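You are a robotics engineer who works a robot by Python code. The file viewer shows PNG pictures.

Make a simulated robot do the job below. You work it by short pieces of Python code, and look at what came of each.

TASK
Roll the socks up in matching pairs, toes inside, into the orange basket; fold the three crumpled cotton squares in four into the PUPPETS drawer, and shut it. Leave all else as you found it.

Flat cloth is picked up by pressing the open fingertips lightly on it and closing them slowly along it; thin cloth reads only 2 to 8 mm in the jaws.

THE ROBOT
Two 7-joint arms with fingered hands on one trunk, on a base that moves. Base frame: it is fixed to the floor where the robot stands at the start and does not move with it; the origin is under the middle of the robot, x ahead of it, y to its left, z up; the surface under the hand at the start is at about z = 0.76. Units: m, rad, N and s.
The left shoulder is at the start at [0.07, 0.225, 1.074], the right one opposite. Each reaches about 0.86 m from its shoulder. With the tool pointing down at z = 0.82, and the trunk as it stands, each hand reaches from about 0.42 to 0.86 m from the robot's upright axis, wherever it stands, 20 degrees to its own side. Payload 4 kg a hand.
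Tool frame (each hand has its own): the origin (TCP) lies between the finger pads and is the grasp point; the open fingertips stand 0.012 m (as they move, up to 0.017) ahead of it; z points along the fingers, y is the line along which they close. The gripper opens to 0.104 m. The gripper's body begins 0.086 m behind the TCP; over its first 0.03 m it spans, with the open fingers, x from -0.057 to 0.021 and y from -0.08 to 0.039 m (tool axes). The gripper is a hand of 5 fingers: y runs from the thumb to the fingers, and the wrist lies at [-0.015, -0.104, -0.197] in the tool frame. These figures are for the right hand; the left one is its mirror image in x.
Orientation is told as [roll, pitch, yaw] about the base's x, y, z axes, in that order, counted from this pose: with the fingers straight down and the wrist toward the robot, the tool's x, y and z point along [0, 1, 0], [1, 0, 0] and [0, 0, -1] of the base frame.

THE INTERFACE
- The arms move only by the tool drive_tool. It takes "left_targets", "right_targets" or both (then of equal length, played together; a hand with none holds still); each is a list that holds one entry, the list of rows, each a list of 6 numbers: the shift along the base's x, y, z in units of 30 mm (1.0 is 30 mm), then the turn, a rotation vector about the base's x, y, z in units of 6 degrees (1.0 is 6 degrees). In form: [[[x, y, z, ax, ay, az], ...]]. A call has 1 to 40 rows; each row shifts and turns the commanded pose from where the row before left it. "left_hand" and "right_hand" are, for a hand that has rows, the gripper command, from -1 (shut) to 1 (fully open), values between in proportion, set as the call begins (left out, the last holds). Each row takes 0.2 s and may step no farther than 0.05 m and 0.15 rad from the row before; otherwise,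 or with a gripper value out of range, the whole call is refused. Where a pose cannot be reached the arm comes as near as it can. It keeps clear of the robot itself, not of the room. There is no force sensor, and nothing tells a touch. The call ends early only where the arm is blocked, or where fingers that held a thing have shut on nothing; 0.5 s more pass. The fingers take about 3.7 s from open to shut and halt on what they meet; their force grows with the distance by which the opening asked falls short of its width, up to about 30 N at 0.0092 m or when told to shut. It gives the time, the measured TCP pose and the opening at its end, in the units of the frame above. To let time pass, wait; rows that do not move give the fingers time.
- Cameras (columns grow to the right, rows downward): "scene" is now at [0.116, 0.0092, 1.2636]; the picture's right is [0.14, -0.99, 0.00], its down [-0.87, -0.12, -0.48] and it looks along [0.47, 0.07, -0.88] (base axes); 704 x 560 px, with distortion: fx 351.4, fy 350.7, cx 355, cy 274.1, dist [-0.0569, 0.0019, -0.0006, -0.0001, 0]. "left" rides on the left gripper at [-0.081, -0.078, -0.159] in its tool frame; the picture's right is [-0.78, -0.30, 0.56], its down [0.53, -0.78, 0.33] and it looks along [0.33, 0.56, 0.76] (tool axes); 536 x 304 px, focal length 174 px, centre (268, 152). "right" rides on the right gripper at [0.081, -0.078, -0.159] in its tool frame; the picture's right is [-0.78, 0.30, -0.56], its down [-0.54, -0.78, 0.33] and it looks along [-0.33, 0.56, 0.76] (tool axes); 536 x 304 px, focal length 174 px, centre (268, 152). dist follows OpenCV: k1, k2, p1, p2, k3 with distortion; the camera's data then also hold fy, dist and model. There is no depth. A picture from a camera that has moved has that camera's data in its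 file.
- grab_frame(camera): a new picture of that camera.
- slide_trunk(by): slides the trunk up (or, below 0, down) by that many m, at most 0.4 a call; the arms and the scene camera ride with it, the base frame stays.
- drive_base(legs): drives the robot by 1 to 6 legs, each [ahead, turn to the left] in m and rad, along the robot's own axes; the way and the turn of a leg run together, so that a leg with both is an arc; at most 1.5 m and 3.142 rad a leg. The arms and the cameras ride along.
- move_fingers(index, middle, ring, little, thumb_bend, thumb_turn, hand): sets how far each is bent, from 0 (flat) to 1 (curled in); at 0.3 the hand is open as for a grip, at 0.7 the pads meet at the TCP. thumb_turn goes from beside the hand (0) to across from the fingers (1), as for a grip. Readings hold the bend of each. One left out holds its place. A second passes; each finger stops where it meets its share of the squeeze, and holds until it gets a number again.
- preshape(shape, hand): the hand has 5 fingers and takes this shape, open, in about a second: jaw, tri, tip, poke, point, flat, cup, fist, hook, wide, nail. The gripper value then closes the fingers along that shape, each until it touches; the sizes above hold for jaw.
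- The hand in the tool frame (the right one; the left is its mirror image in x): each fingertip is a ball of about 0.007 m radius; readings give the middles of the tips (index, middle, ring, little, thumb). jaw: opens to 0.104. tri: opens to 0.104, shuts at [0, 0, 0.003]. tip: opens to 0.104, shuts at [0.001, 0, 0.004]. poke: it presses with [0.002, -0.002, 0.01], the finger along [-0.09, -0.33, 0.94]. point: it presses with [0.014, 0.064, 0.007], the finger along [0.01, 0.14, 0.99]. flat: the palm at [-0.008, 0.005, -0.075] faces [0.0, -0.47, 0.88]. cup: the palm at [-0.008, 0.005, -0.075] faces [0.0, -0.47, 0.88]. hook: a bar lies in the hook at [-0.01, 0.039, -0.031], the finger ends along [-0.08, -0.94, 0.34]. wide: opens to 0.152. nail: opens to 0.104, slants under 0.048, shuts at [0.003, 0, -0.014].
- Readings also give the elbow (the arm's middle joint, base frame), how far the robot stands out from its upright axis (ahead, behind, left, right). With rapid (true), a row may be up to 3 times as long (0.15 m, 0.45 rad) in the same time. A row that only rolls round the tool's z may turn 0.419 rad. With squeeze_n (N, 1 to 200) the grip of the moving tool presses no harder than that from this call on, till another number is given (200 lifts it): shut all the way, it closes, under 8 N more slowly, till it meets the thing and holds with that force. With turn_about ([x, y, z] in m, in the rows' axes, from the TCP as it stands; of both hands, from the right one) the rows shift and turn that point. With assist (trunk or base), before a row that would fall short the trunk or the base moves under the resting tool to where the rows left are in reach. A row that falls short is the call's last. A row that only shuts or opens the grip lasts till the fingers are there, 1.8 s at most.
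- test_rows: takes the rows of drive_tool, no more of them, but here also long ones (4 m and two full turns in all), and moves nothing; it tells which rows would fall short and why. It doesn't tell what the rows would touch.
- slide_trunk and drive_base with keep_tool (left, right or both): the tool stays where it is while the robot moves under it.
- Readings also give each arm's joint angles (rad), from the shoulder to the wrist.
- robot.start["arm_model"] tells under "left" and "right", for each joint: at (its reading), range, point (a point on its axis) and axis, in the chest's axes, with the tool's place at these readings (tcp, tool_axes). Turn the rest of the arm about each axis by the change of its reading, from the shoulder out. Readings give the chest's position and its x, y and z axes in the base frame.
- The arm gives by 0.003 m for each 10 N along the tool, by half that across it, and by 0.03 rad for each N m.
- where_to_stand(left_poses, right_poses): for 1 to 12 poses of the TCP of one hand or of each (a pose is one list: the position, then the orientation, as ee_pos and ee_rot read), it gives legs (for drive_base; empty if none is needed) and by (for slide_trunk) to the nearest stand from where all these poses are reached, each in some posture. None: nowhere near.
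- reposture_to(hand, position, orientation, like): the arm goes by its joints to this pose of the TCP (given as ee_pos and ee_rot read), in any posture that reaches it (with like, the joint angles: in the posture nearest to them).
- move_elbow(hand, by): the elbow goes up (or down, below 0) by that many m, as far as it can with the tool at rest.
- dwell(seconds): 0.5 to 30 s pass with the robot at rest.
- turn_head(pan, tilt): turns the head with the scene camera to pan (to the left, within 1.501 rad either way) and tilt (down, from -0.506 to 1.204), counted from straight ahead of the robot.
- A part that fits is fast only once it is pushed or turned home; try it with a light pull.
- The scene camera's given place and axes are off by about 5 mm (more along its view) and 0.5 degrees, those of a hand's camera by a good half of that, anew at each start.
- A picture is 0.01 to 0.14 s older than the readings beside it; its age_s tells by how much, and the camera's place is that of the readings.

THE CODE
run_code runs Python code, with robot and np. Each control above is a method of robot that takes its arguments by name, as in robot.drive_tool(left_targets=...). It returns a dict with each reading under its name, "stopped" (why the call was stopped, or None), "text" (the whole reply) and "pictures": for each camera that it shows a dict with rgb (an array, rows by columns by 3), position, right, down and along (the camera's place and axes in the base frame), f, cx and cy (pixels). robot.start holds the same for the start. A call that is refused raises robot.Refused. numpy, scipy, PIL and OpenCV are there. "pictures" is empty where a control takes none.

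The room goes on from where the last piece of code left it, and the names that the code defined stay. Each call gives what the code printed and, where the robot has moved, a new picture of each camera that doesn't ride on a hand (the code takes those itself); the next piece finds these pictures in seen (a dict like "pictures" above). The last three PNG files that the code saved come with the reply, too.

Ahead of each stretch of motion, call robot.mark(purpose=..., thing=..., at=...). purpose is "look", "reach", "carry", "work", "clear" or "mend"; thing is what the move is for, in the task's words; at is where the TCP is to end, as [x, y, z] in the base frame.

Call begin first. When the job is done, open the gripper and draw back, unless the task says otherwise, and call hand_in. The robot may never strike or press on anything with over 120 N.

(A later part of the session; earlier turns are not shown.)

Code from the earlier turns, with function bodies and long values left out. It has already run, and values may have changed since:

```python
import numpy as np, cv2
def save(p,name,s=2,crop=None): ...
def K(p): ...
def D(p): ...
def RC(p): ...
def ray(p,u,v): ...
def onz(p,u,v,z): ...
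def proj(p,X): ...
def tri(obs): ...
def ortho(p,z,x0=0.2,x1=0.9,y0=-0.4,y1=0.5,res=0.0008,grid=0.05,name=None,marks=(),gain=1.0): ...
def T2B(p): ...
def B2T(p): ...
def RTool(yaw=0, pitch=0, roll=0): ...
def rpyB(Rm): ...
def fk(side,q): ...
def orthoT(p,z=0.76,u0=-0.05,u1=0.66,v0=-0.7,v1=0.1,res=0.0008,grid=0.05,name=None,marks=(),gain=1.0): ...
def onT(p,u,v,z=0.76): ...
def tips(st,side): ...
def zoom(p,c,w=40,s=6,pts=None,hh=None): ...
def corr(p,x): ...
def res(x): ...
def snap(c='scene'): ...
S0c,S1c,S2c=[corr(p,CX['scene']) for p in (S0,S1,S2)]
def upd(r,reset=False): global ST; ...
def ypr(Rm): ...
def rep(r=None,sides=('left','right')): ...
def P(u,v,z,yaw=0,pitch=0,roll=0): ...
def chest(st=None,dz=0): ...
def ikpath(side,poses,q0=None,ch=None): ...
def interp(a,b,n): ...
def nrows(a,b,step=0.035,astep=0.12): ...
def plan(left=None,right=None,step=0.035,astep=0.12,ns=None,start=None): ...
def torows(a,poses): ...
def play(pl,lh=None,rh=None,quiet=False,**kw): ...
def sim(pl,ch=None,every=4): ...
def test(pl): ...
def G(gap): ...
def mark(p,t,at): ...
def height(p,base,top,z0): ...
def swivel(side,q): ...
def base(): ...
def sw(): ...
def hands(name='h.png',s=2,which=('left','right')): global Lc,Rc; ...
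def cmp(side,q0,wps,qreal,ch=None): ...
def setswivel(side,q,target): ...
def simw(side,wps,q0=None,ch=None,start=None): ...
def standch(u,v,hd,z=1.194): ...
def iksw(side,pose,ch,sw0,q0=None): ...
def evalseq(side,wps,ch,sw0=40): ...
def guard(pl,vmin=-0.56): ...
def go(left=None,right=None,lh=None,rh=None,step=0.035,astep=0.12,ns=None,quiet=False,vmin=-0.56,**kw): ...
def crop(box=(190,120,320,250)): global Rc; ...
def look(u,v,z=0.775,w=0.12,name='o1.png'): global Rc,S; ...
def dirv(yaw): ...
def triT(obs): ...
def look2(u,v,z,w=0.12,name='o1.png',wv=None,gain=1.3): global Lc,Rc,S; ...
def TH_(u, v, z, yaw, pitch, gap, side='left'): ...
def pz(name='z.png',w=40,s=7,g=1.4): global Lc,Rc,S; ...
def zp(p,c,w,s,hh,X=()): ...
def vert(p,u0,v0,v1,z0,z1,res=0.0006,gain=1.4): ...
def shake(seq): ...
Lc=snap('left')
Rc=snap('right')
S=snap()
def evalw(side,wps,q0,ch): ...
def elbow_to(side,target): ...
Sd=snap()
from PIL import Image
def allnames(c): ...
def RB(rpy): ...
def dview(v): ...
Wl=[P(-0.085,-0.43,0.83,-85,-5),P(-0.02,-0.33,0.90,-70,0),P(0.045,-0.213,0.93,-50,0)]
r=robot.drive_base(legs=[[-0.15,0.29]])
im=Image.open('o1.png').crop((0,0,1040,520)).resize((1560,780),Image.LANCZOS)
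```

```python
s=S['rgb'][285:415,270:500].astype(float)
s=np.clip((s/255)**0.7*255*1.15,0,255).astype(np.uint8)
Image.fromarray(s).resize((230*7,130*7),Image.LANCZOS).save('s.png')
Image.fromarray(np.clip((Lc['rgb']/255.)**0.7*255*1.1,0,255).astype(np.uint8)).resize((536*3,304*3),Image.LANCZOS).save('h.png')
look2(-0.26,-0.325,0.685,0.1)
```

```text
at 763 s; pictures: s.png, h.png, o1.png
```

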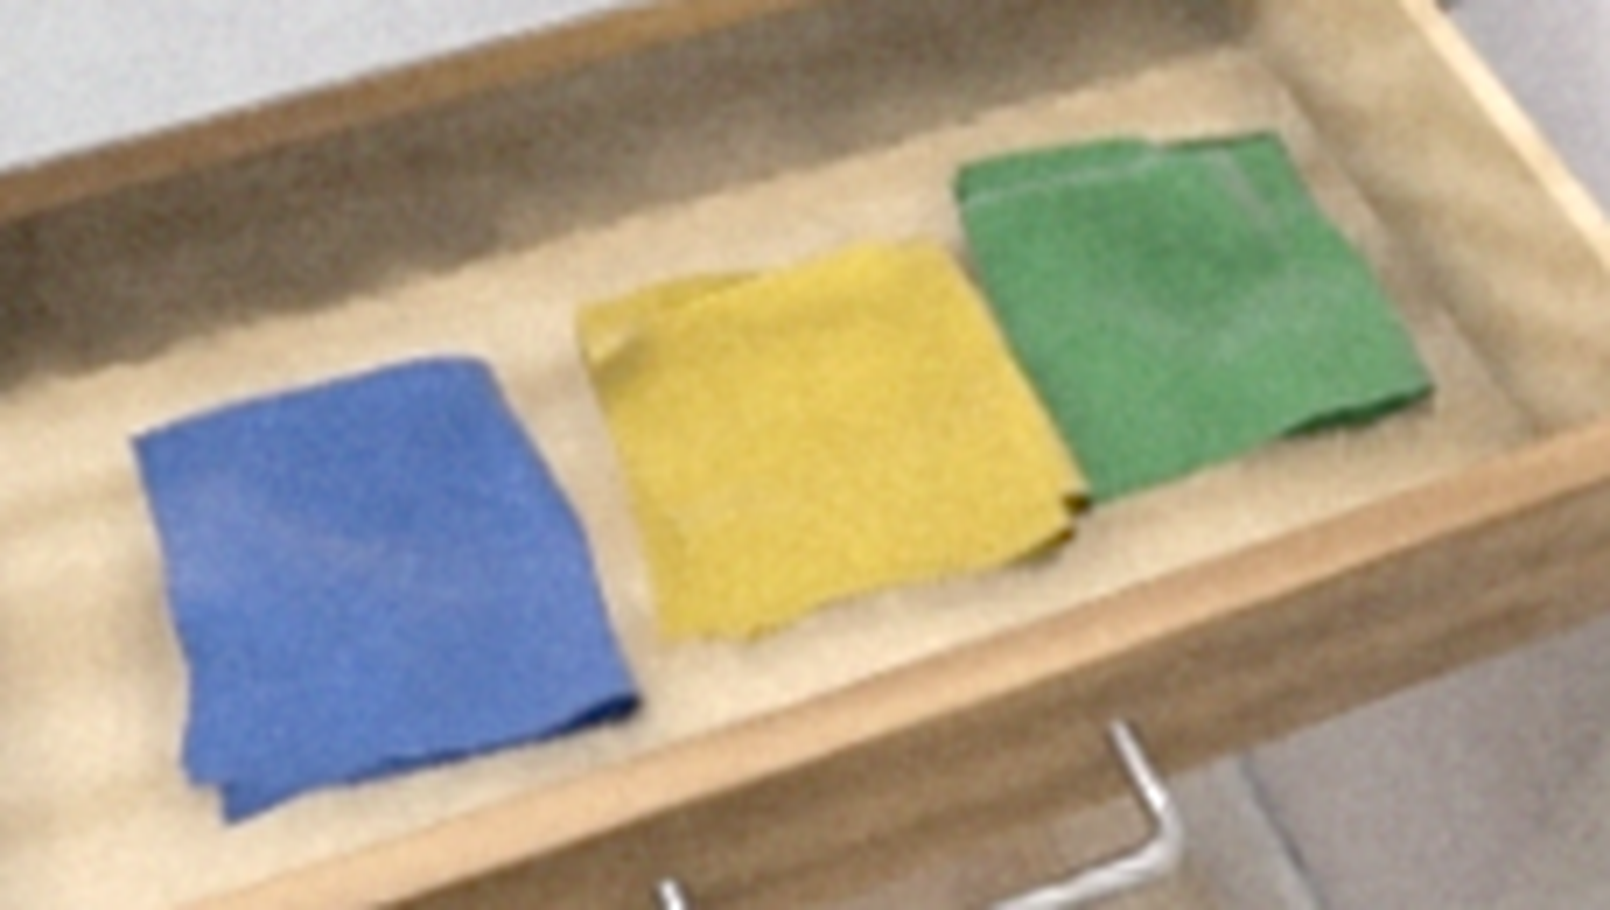

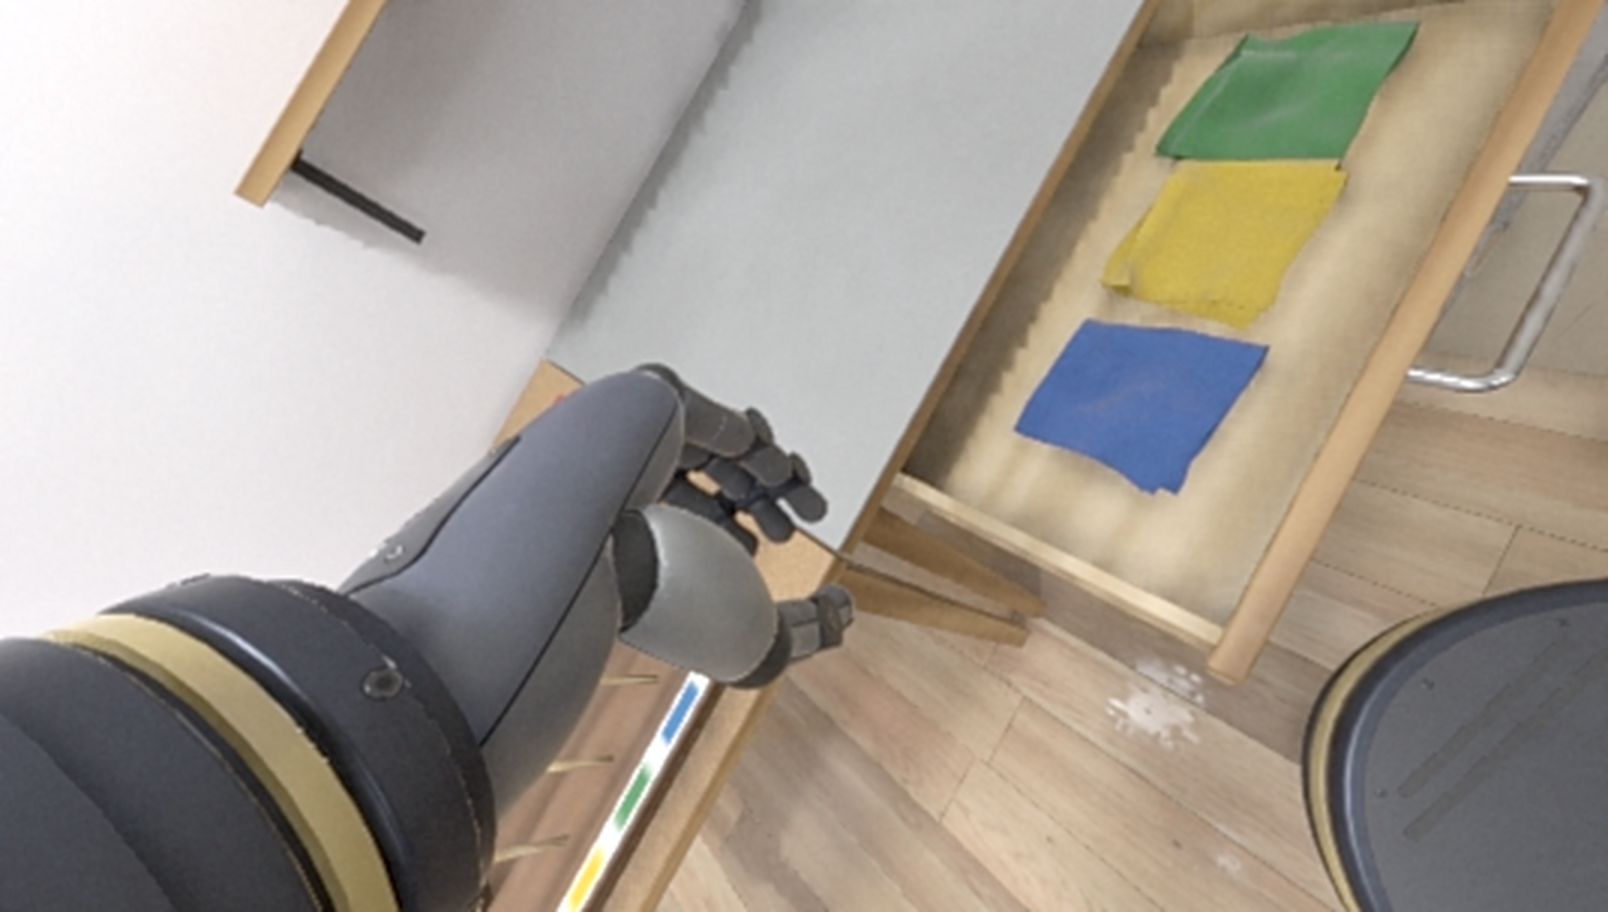

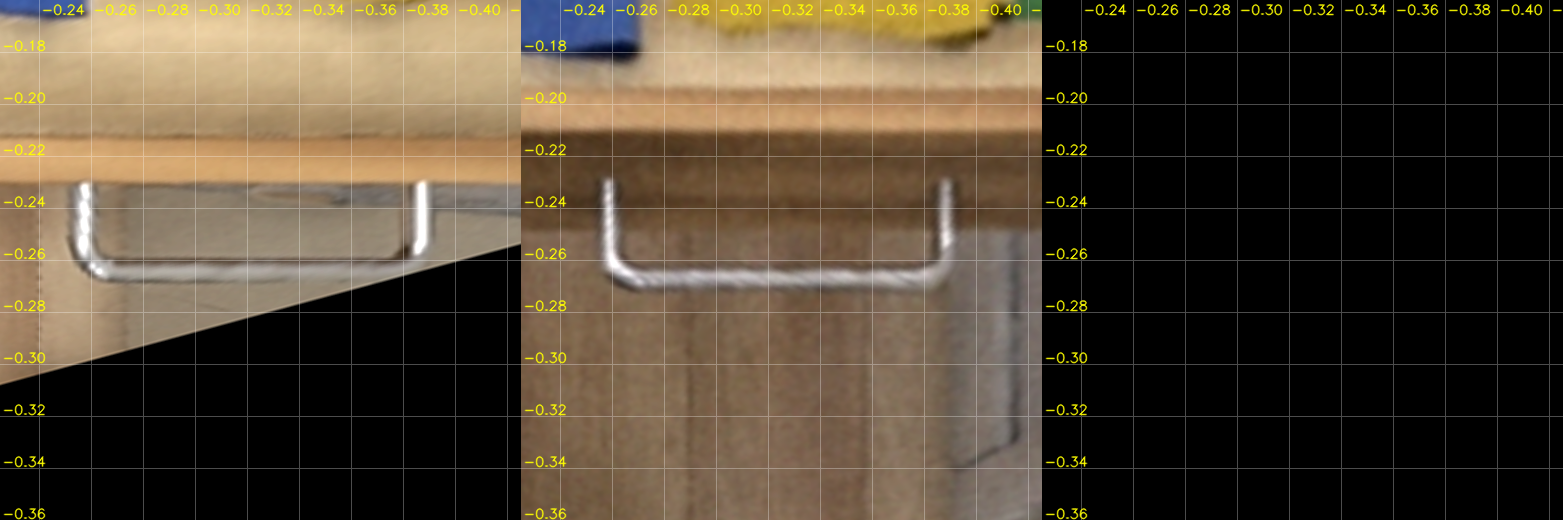

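```python
Wr=[P(-0.385,-0.405,0.58,-8,12),P(-0.335,-0.345,0.68,-3,28),P(-0.293,-0.312,0.712,0,37),P(-0.266,-0.312,0.682,0,40)]
simw('right',Wr)
r=go(None,Wr,ns=[4,4,2,3],quiet=True); print(r['stopped']); rep()
look2(-0.26,-0.325,0.685,0.1)
Image.fromarray(np.clip((Rc['rgb'][110:250,170:350]/255.)**0.7*255*1.2,0,255).astype(np.uint8)).resize((180*5,140*5),Image.LANCZOS).save('h.png')
```

```text
[-0.385 -0.405  0.58 ] [-8. 12. -0.] q [-0.82  0.44 -0.14  2.09 -0.33 -0.42  0.67] sw 60.5 elb [-0.81 -0.43  0.88] minv -0.438 wr [-0.53 -0.4   0.75] 
  [-0.335 -0.345  0.68 ] [-3. 28.  0.] q [-0.86  0.3  -0.19  2.29 -0.5  -0.31  0.6 ] sw 13.5 elb [-0.82 -0.39  0.88] minv -0.429 wr [-0.52 -0.35  0.81] 
  [-0.293 -0.312  0.712] [-0. 37.  0.] q [-0.77  0.22 -0.25  2.28 -0.57 -0.22  0.57] sw -5.5 elb [-0.8  -0.36  0.86] minv -0.382 wr [-0.5  -0.33  0.81] 
  [-0.266 -0.312  0.682] [-0. 40.  0.] q [-0.69  0.13 -0.22  2.11 -0.6  -0.08  0.57] sw -7.6 elb [-0.78 -0.34  0.83] minv -0.357 wr [-0.47 -0.33  0.77] 
None
left T [-0.1008 -0.0125  0.9319] ypr [-33.3   0.1   0.1] err [-0.6  0.3  0.3] gap 0.0255 elb [-0.268  0.333  1.015] q [1.0, 1.045, -0.796, 2.278, 1.098, -1.456, 0.693]
right T [-0.2663 -0.3119  0.6822] ypr [ 0.  39.9  0.2] err [-0.3  0.1  0.2] gap 0.0351 elb [-0.776 -0.34   0.835] q [-0.689, 0.131, -0.22, 2.114, -0.557, -0.082, 0.525]
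t 765.9 chest [-0.3331, 0.0536, 1.0998]
at 766 s; pictures: scene, o1.png, h.png
```

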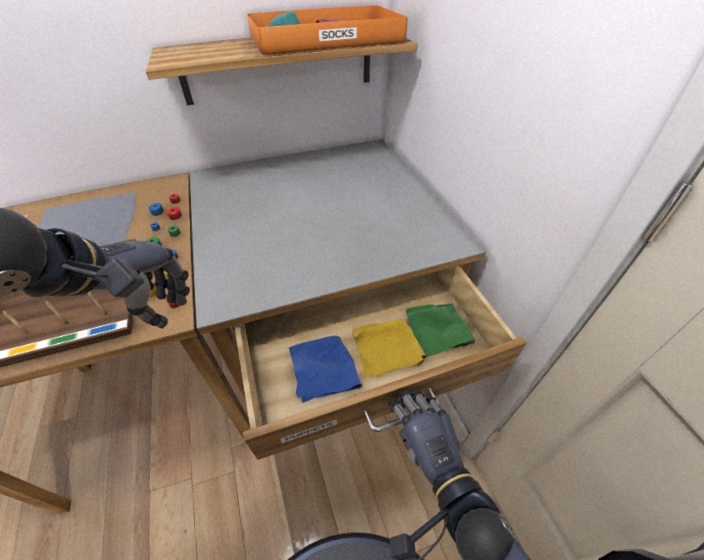

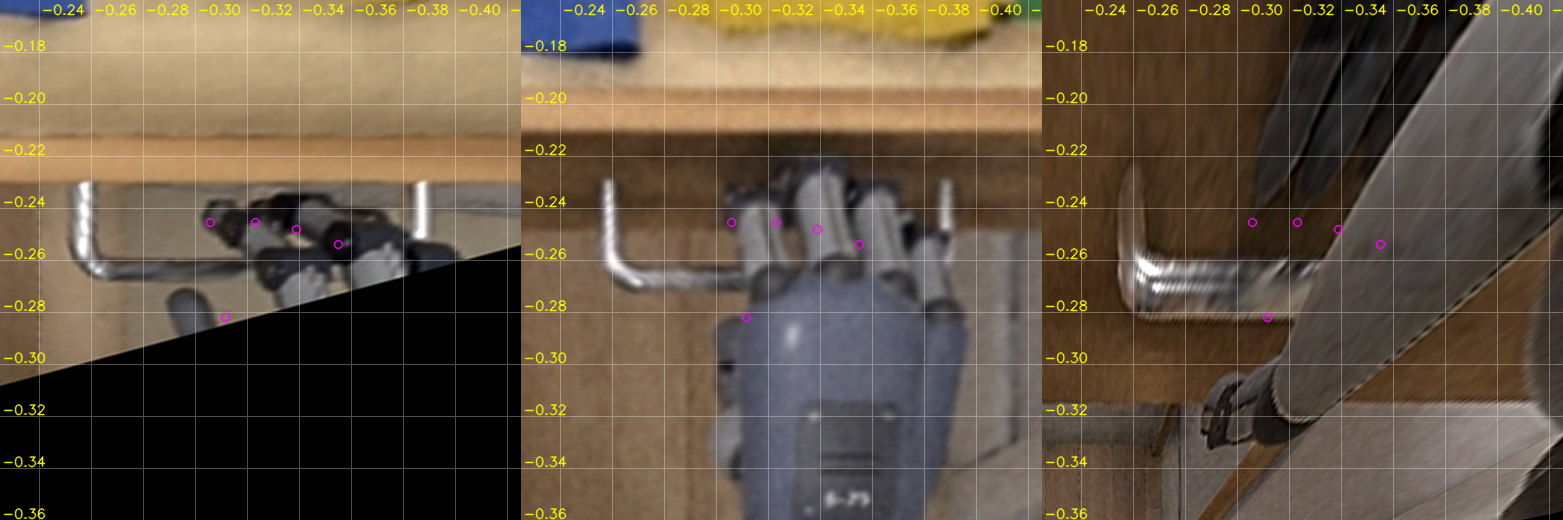

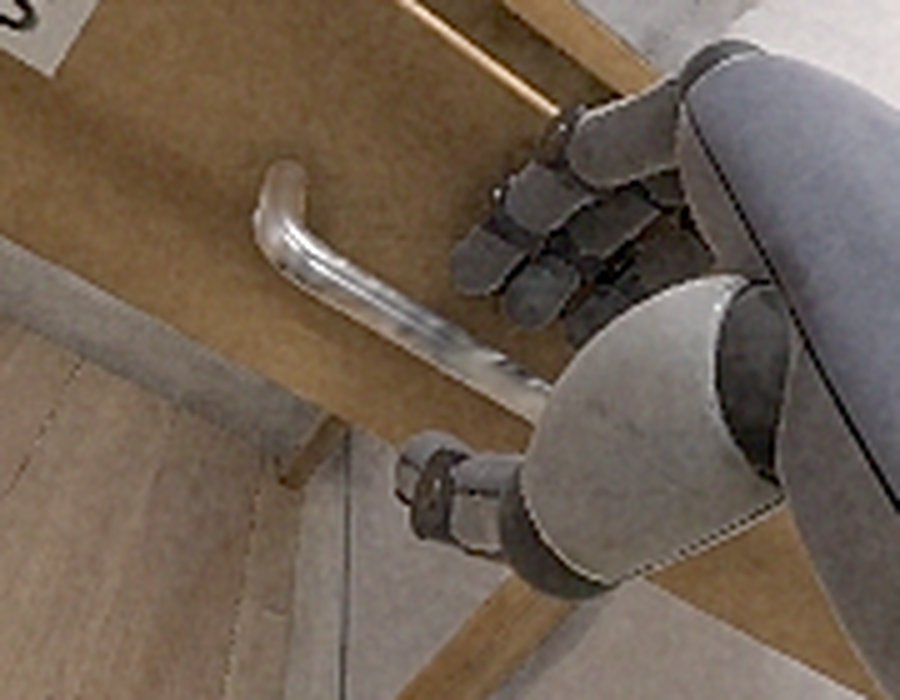

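```python
mark('work','PUPPETS drawer',P(-0.036,-0.312,0.681,0,40))
r=go(None,[P(-0.266,-0.312,0.6805,0,40)],rh=-1,ns=[6],quiet=True,squeeze_n=30); rep()
r=go(None,[P(-0.25,-0.312,0.6805,0,40),P(-0.07,-0.312,0.6805,0,40),P(-0.04,-0.312,0.6805,0,40),P(-0.028,-0.312,0.6805,0,40)],ns=[2,11,3,3],quiet=True); print(r['stopped']); rep()
look2(-0.02,-0.325,0.685,0.1)
Image.fromarray(np.clip((Rc['rgb']/255.)**0.7*255*1.2,0,255).astype(np.uint8)).resize((536*2,304*2),Image.LANCZOS).save('h.png')
```

```text
left T [-0.1002 -0.0125  0.9316] ypr [-33.3   0.1   0.1] err [-0.   0.3  0. ] gap 0.0255 elb [-0.268  0.333  1.015] q [1.0, 1.045, -0.796, 2.278, 1.098, -1.456, 0.693]
right T [-0.2646 -0.3122  0.68  ] ypr [ 0.1 39.8 -0.5] err [ 1.4 -0.2 -0.5] gap 0.0026 elb [-0.774 -0.34   0.834] q [-0.684, 0.129, -0.22, 2.105, -0.562, -0.08, 0.52]
t 768.6 chest [-0.3324, 0.0538, 1.0998]
None
left T [-0.1011 -0.0128  0.9321] ypr [-33.3   0.2   0.1] err [-0.9 -0.   0.5] gap 0.0255 elb [-0.268  0.333  1.015] q [1.0, 1.045, -0.796, 2.278, 1.098, -1.457, 0.693]
right T [-0.035  -0.312   0.6718] ypr [-0.1 39.4  0.1] err [-7.  -0.  -8.7] gap 0.0013 elb [-0.547 -0.373  0.772] q [0.054, 0.086, -0.374, 1.573, -0.429, -0.302, 0.548]
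t 772.8 chest [-0.3335, 0.0532, 1.0994]
at 773 s; pictures: scene, o1.png, h.png
```

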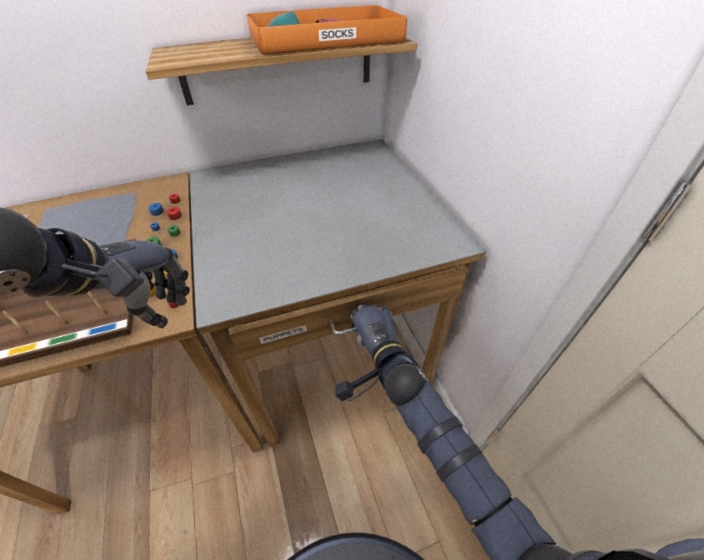

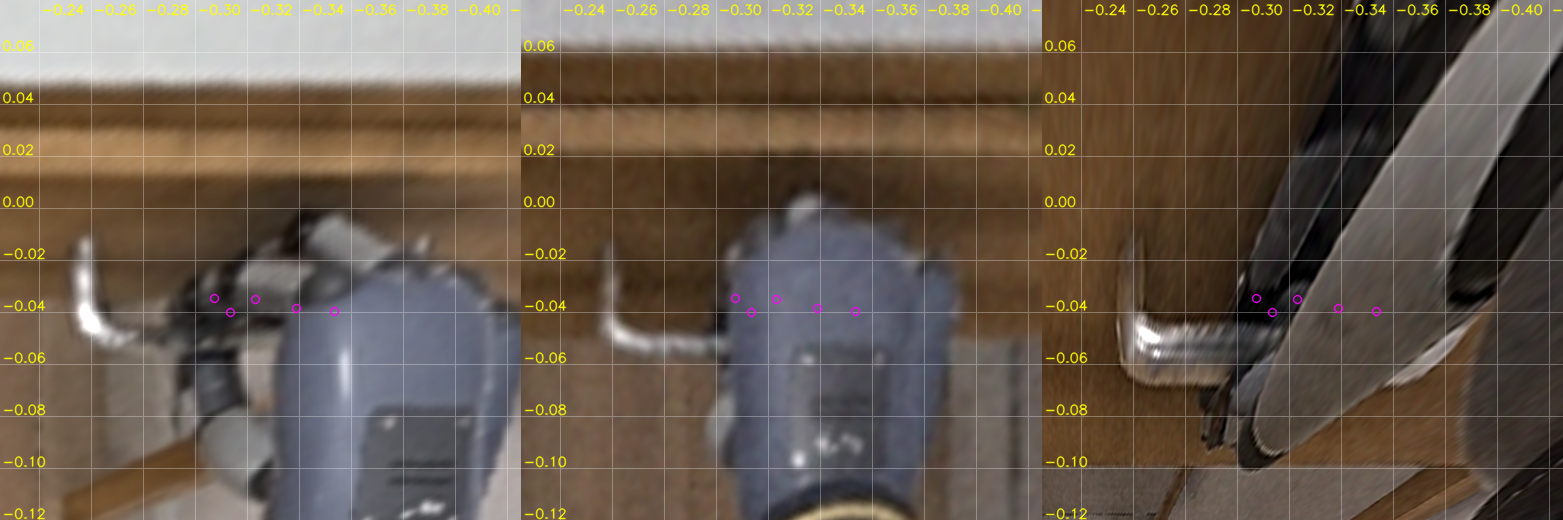

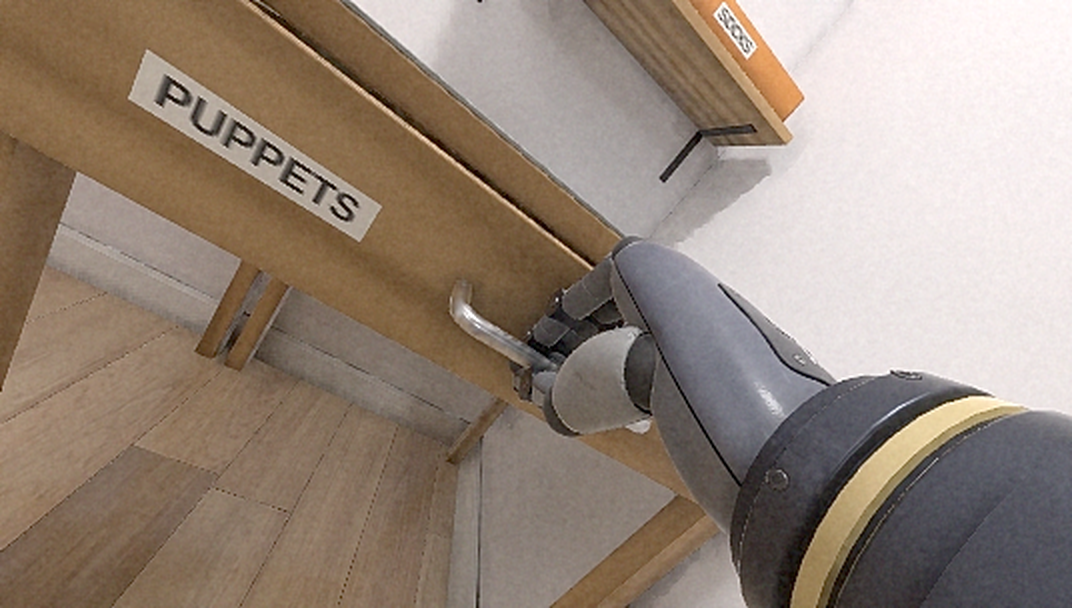

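```python
r=go(None,[P(-0.012,-0.312,0.677,0,40)],ns=[4],quiet=True); print(r['stopped']); rep()
look2(-0.02,-0.325,0.685,0.1)
Image.fromarray(np.clip((Rc['rgb']/255.)**0.7*255*1.2,0,255).astype(np.uint8)).resize((536*2,304*2),Image.LANCZOS).save('h.png')
```

```text
None
left T [-0.1018 -0.0126  0.9323] ypr [-33.3   0.2   0.1] err [-1.6  0.2  0.7] gap 0.0255 elb [-0.268  0.333  1.015] q [1.0, 1.045, -0.796, 2.278, 1.098, -1.456, 0.693]
right T [-0.0198 -0.3123  0.6703] ypr [ 0.  39.6 -0.1] err [-7.8 -0.3 -6.7] gap 0.0016 elb [-0.533 -0.37   0.773] q [0.098, 0.068, -0.368, 1.511, -0.435, -0.281, 0.546]
t 774.1 chest [-0.3342, 0.0532, 1.0994]
at 774 s; pictures: scene, o1.png, h.png
```

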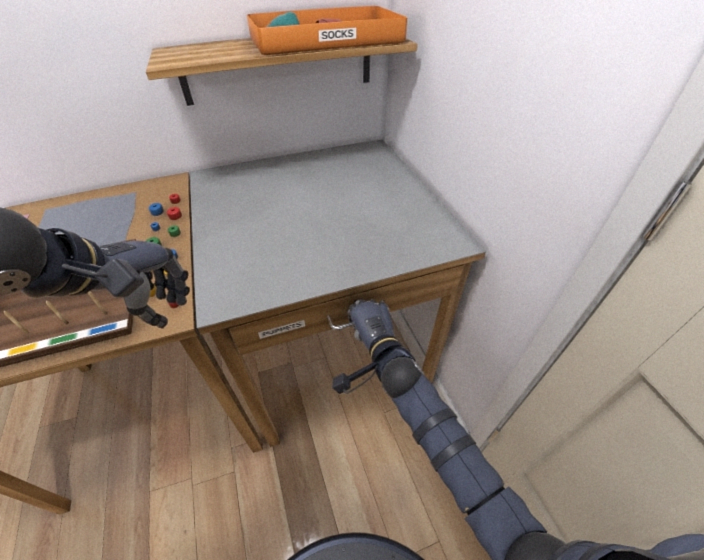

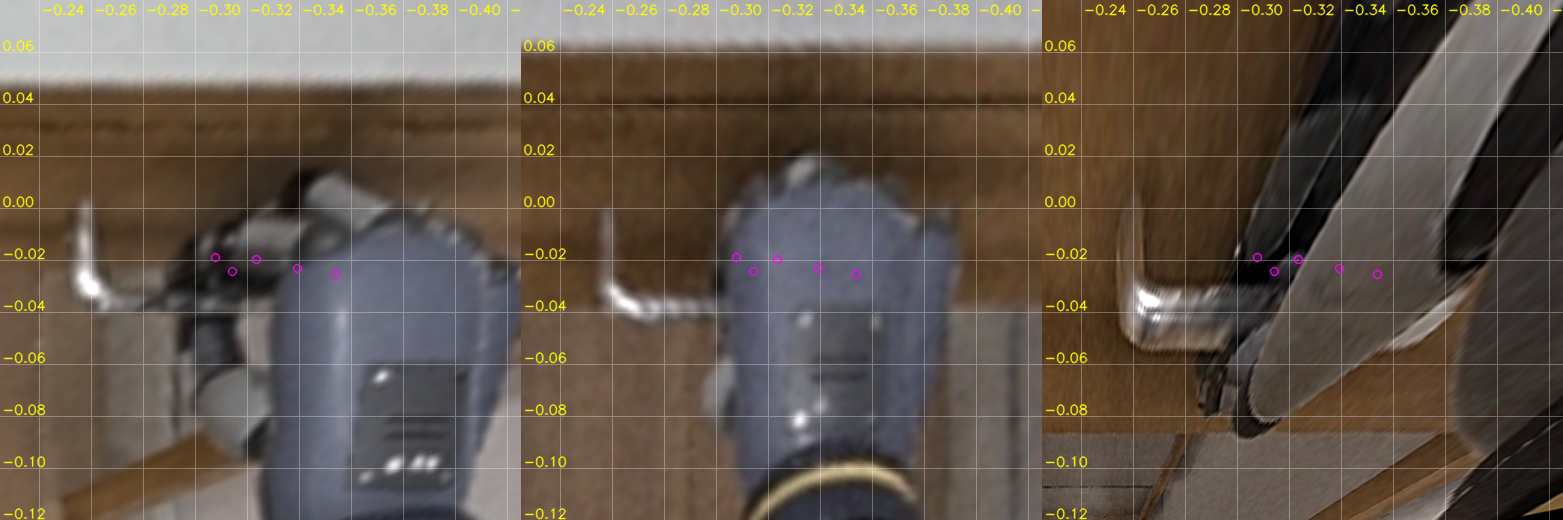

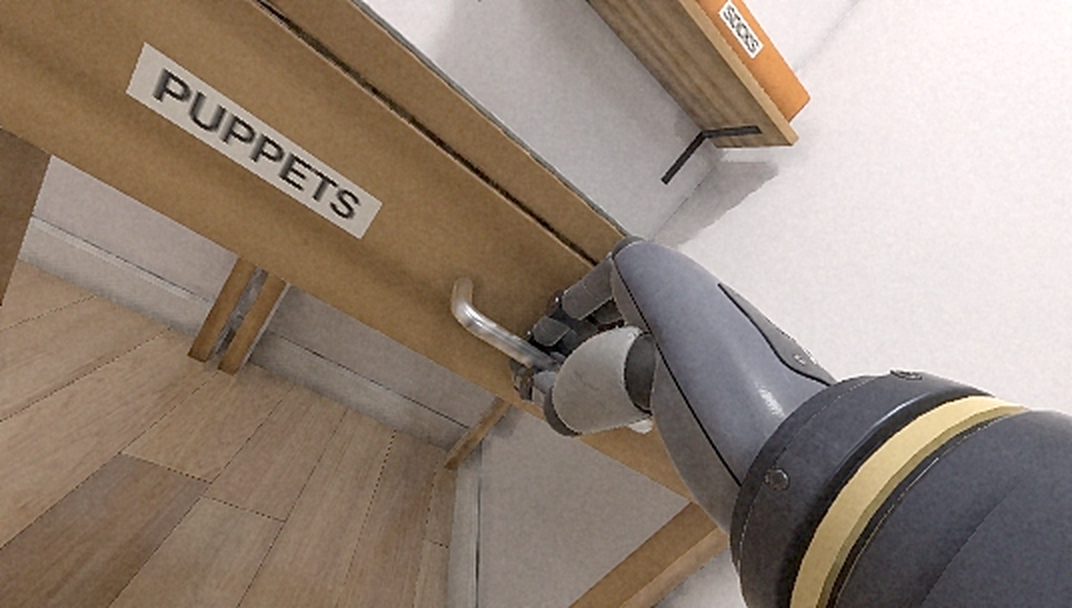

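```python
mark('clear','PUPPETS drawer',P(-0.17,-0.37,0.80,-5,25))
r=go(None,[P(-0.023,-0.312,0.672,0,40)],rh=G(0.02),ns=[6],quiet=True); rep()
r=go(None,[P(-0.037,-0.312,0.685,0,40),P(-0.06,-0.312,0.712,0,40)],rh=G(0.032),ns=[3,2],quiet=True); rep()
Wr=[P(-0.11,-0.33,0.76,-2,33),P(-0.17,-0.39,0.82,-6,15)]
simw('right',Wr)
r=go([P(-0.11,-0.0128,0.932,-30,0),P(-0.12,-0.0128,0.932,-27,0)],Wr,lh=1,rh=1,ns=[4,5],quiet=True); rep()
look2(-0.02,-0.325,0.685,0.1)
```

```text
left T [-0.1014 -0.0125  0.9322] ypr [-33.3   0.2   0.1] err [-1.3  0.3  0.6] gap 0.0255 elb [-0.268  0.333  1.015] q [1.0, 1.045, -0.796, 2.278, 1.098, -1.456, 0.693]
right T [-0.0275 -0.3127  0.6686] ypr [-0.2 39.8  0.1] err [-4.5 -0.7 -3.4] gap 0.0187 elb [-0.541 -0.367  0.772] q [0.07, 0.065, -0.358, 1.532, -0.443, -0.274, 0.546]
t 775.7 chest [-0.3339, 0.0534, 1.0994]
left T [-0.1008 -0.0124  0.9318] ypr [-33.3   0.1   0.1] err [-0.6  0.4  0.2] gap 0.0255 elb [-0.268  0.333  1.015] q [1.0, 1.045, -0.796, 2.278, 1.098, -1.456, 0.693]
right T [-0.0603 -0.314   0.7121] ypr [-0. 40. -0.] err [-0.3 -2.   0.1] gap 0.0304 elb [-0.569 -0.395  0.773] q [0.005, 0.171, -0.417, 1.777, -0.396, -0.429, 0.565]
t 777.8 chest [-0.3332, 0.0537, 1.0996]
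  [-0.11 -0.33  0.76] [-2. 33.  0.] q [-0.03  0.3  -0.44  2.08 -0.24 -0.79  0.51] sw 19.5 elb [-0.59 -0.43  0.78] minv -0.433 wr [-0.31 -0.34  0.87] 
  [-0.17 -0.39  0.82] [-6. 15.  0.] q [ 0.12  0.46 -0.3   2.35  0.17 -1.43  0.44] sw 29.8 elb [-0.55 -0.49  0.81] minv -0.493 wr [-0.32 -0.39  0.98] 
left T [-0.1203 -0.0123  0.9321] ypr [-27.  -0.   0.] err [-0.3  0.5  0.1] gap 0.0965 elb [-0.266  0.331  1.014] q [1.004, 1.035, -0.803, 2.363, 1.04, -1.55, 0.866]
right T [-0.1711 -0.3918  0.8208] ypr [-5.9 15.   0. ] err [-1.1 -1.8  0.8] gap 0.0965 elb [-0.556 -0.493  0.805] q [0.117, 0.456, -0.286, 2.353, 0.178, -1.428, 0.436]
t 780.2 chest [-0.3332, 0.0537, 1.0996]
at 781 s; pictures: scene, o1.png
```

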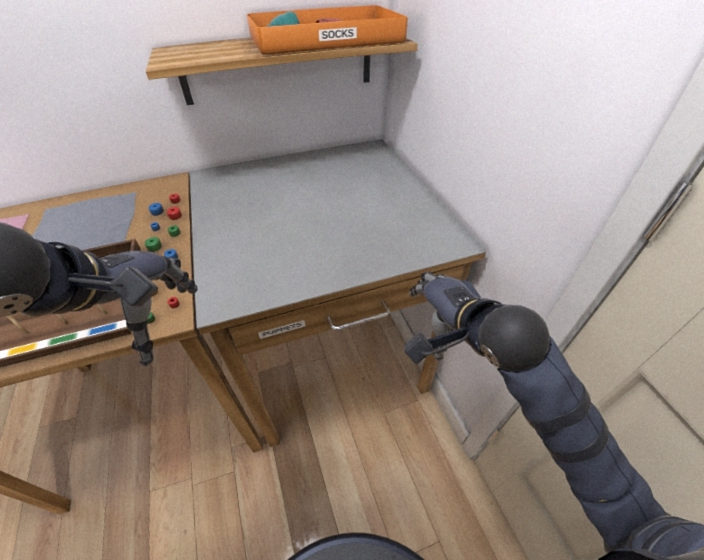

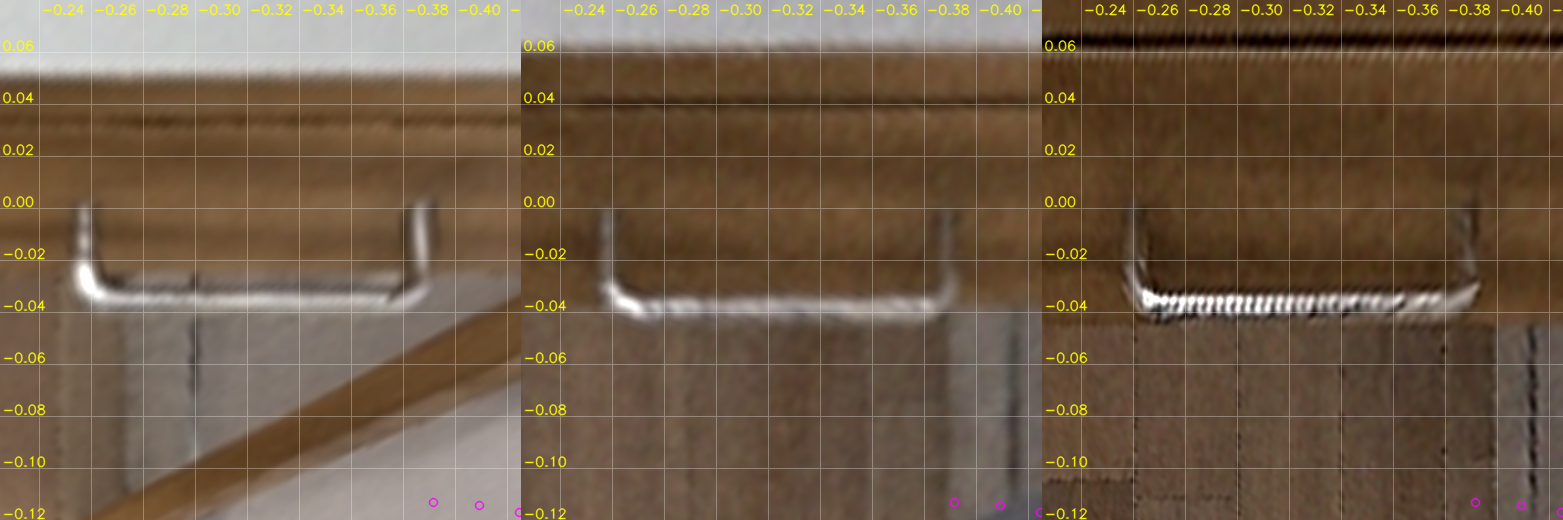

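```python
def crop(p,c,w,hh,s):
    x,y=c; return Image.fromarray(p['rgb'][max(0,y-hh):y+hh,max(0,x-w):x+w]).resize((2*w*s,2*hh*s),Image.LANCZOS)
im=Image.new('RGB',(1600,1000))
im.paste(crop(Sd,(330,100),100,45,4),(0,0)); im.paste(crop(S,(330,45),100,45,4),(800,0))
im.paste(Image.fromarray(S1c['rgb']).resize((754,600)),(0,380)); im.paste(Image.fromarray(S['rgb'][150:400,0:300]).resize((720,600),Image.LANCZOS),(800,380))
im.save('f.png')
```

```text
at 781 s; pictures: f.png
```

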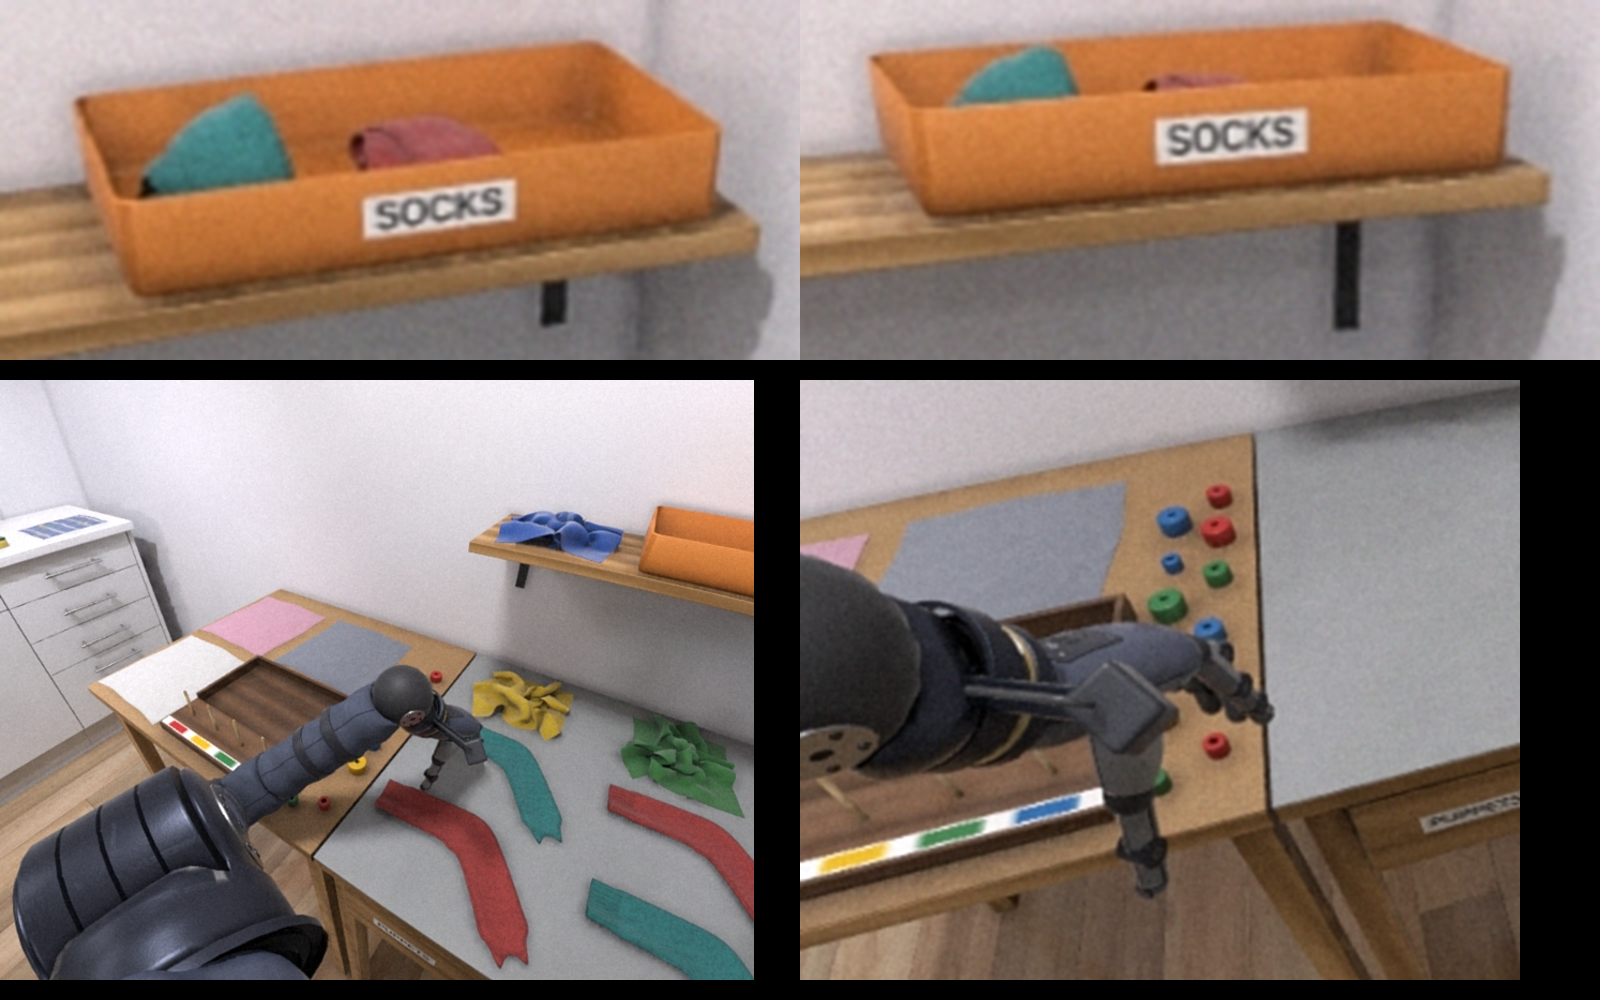

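Request:
hand_in()

```text
Handed in.
```

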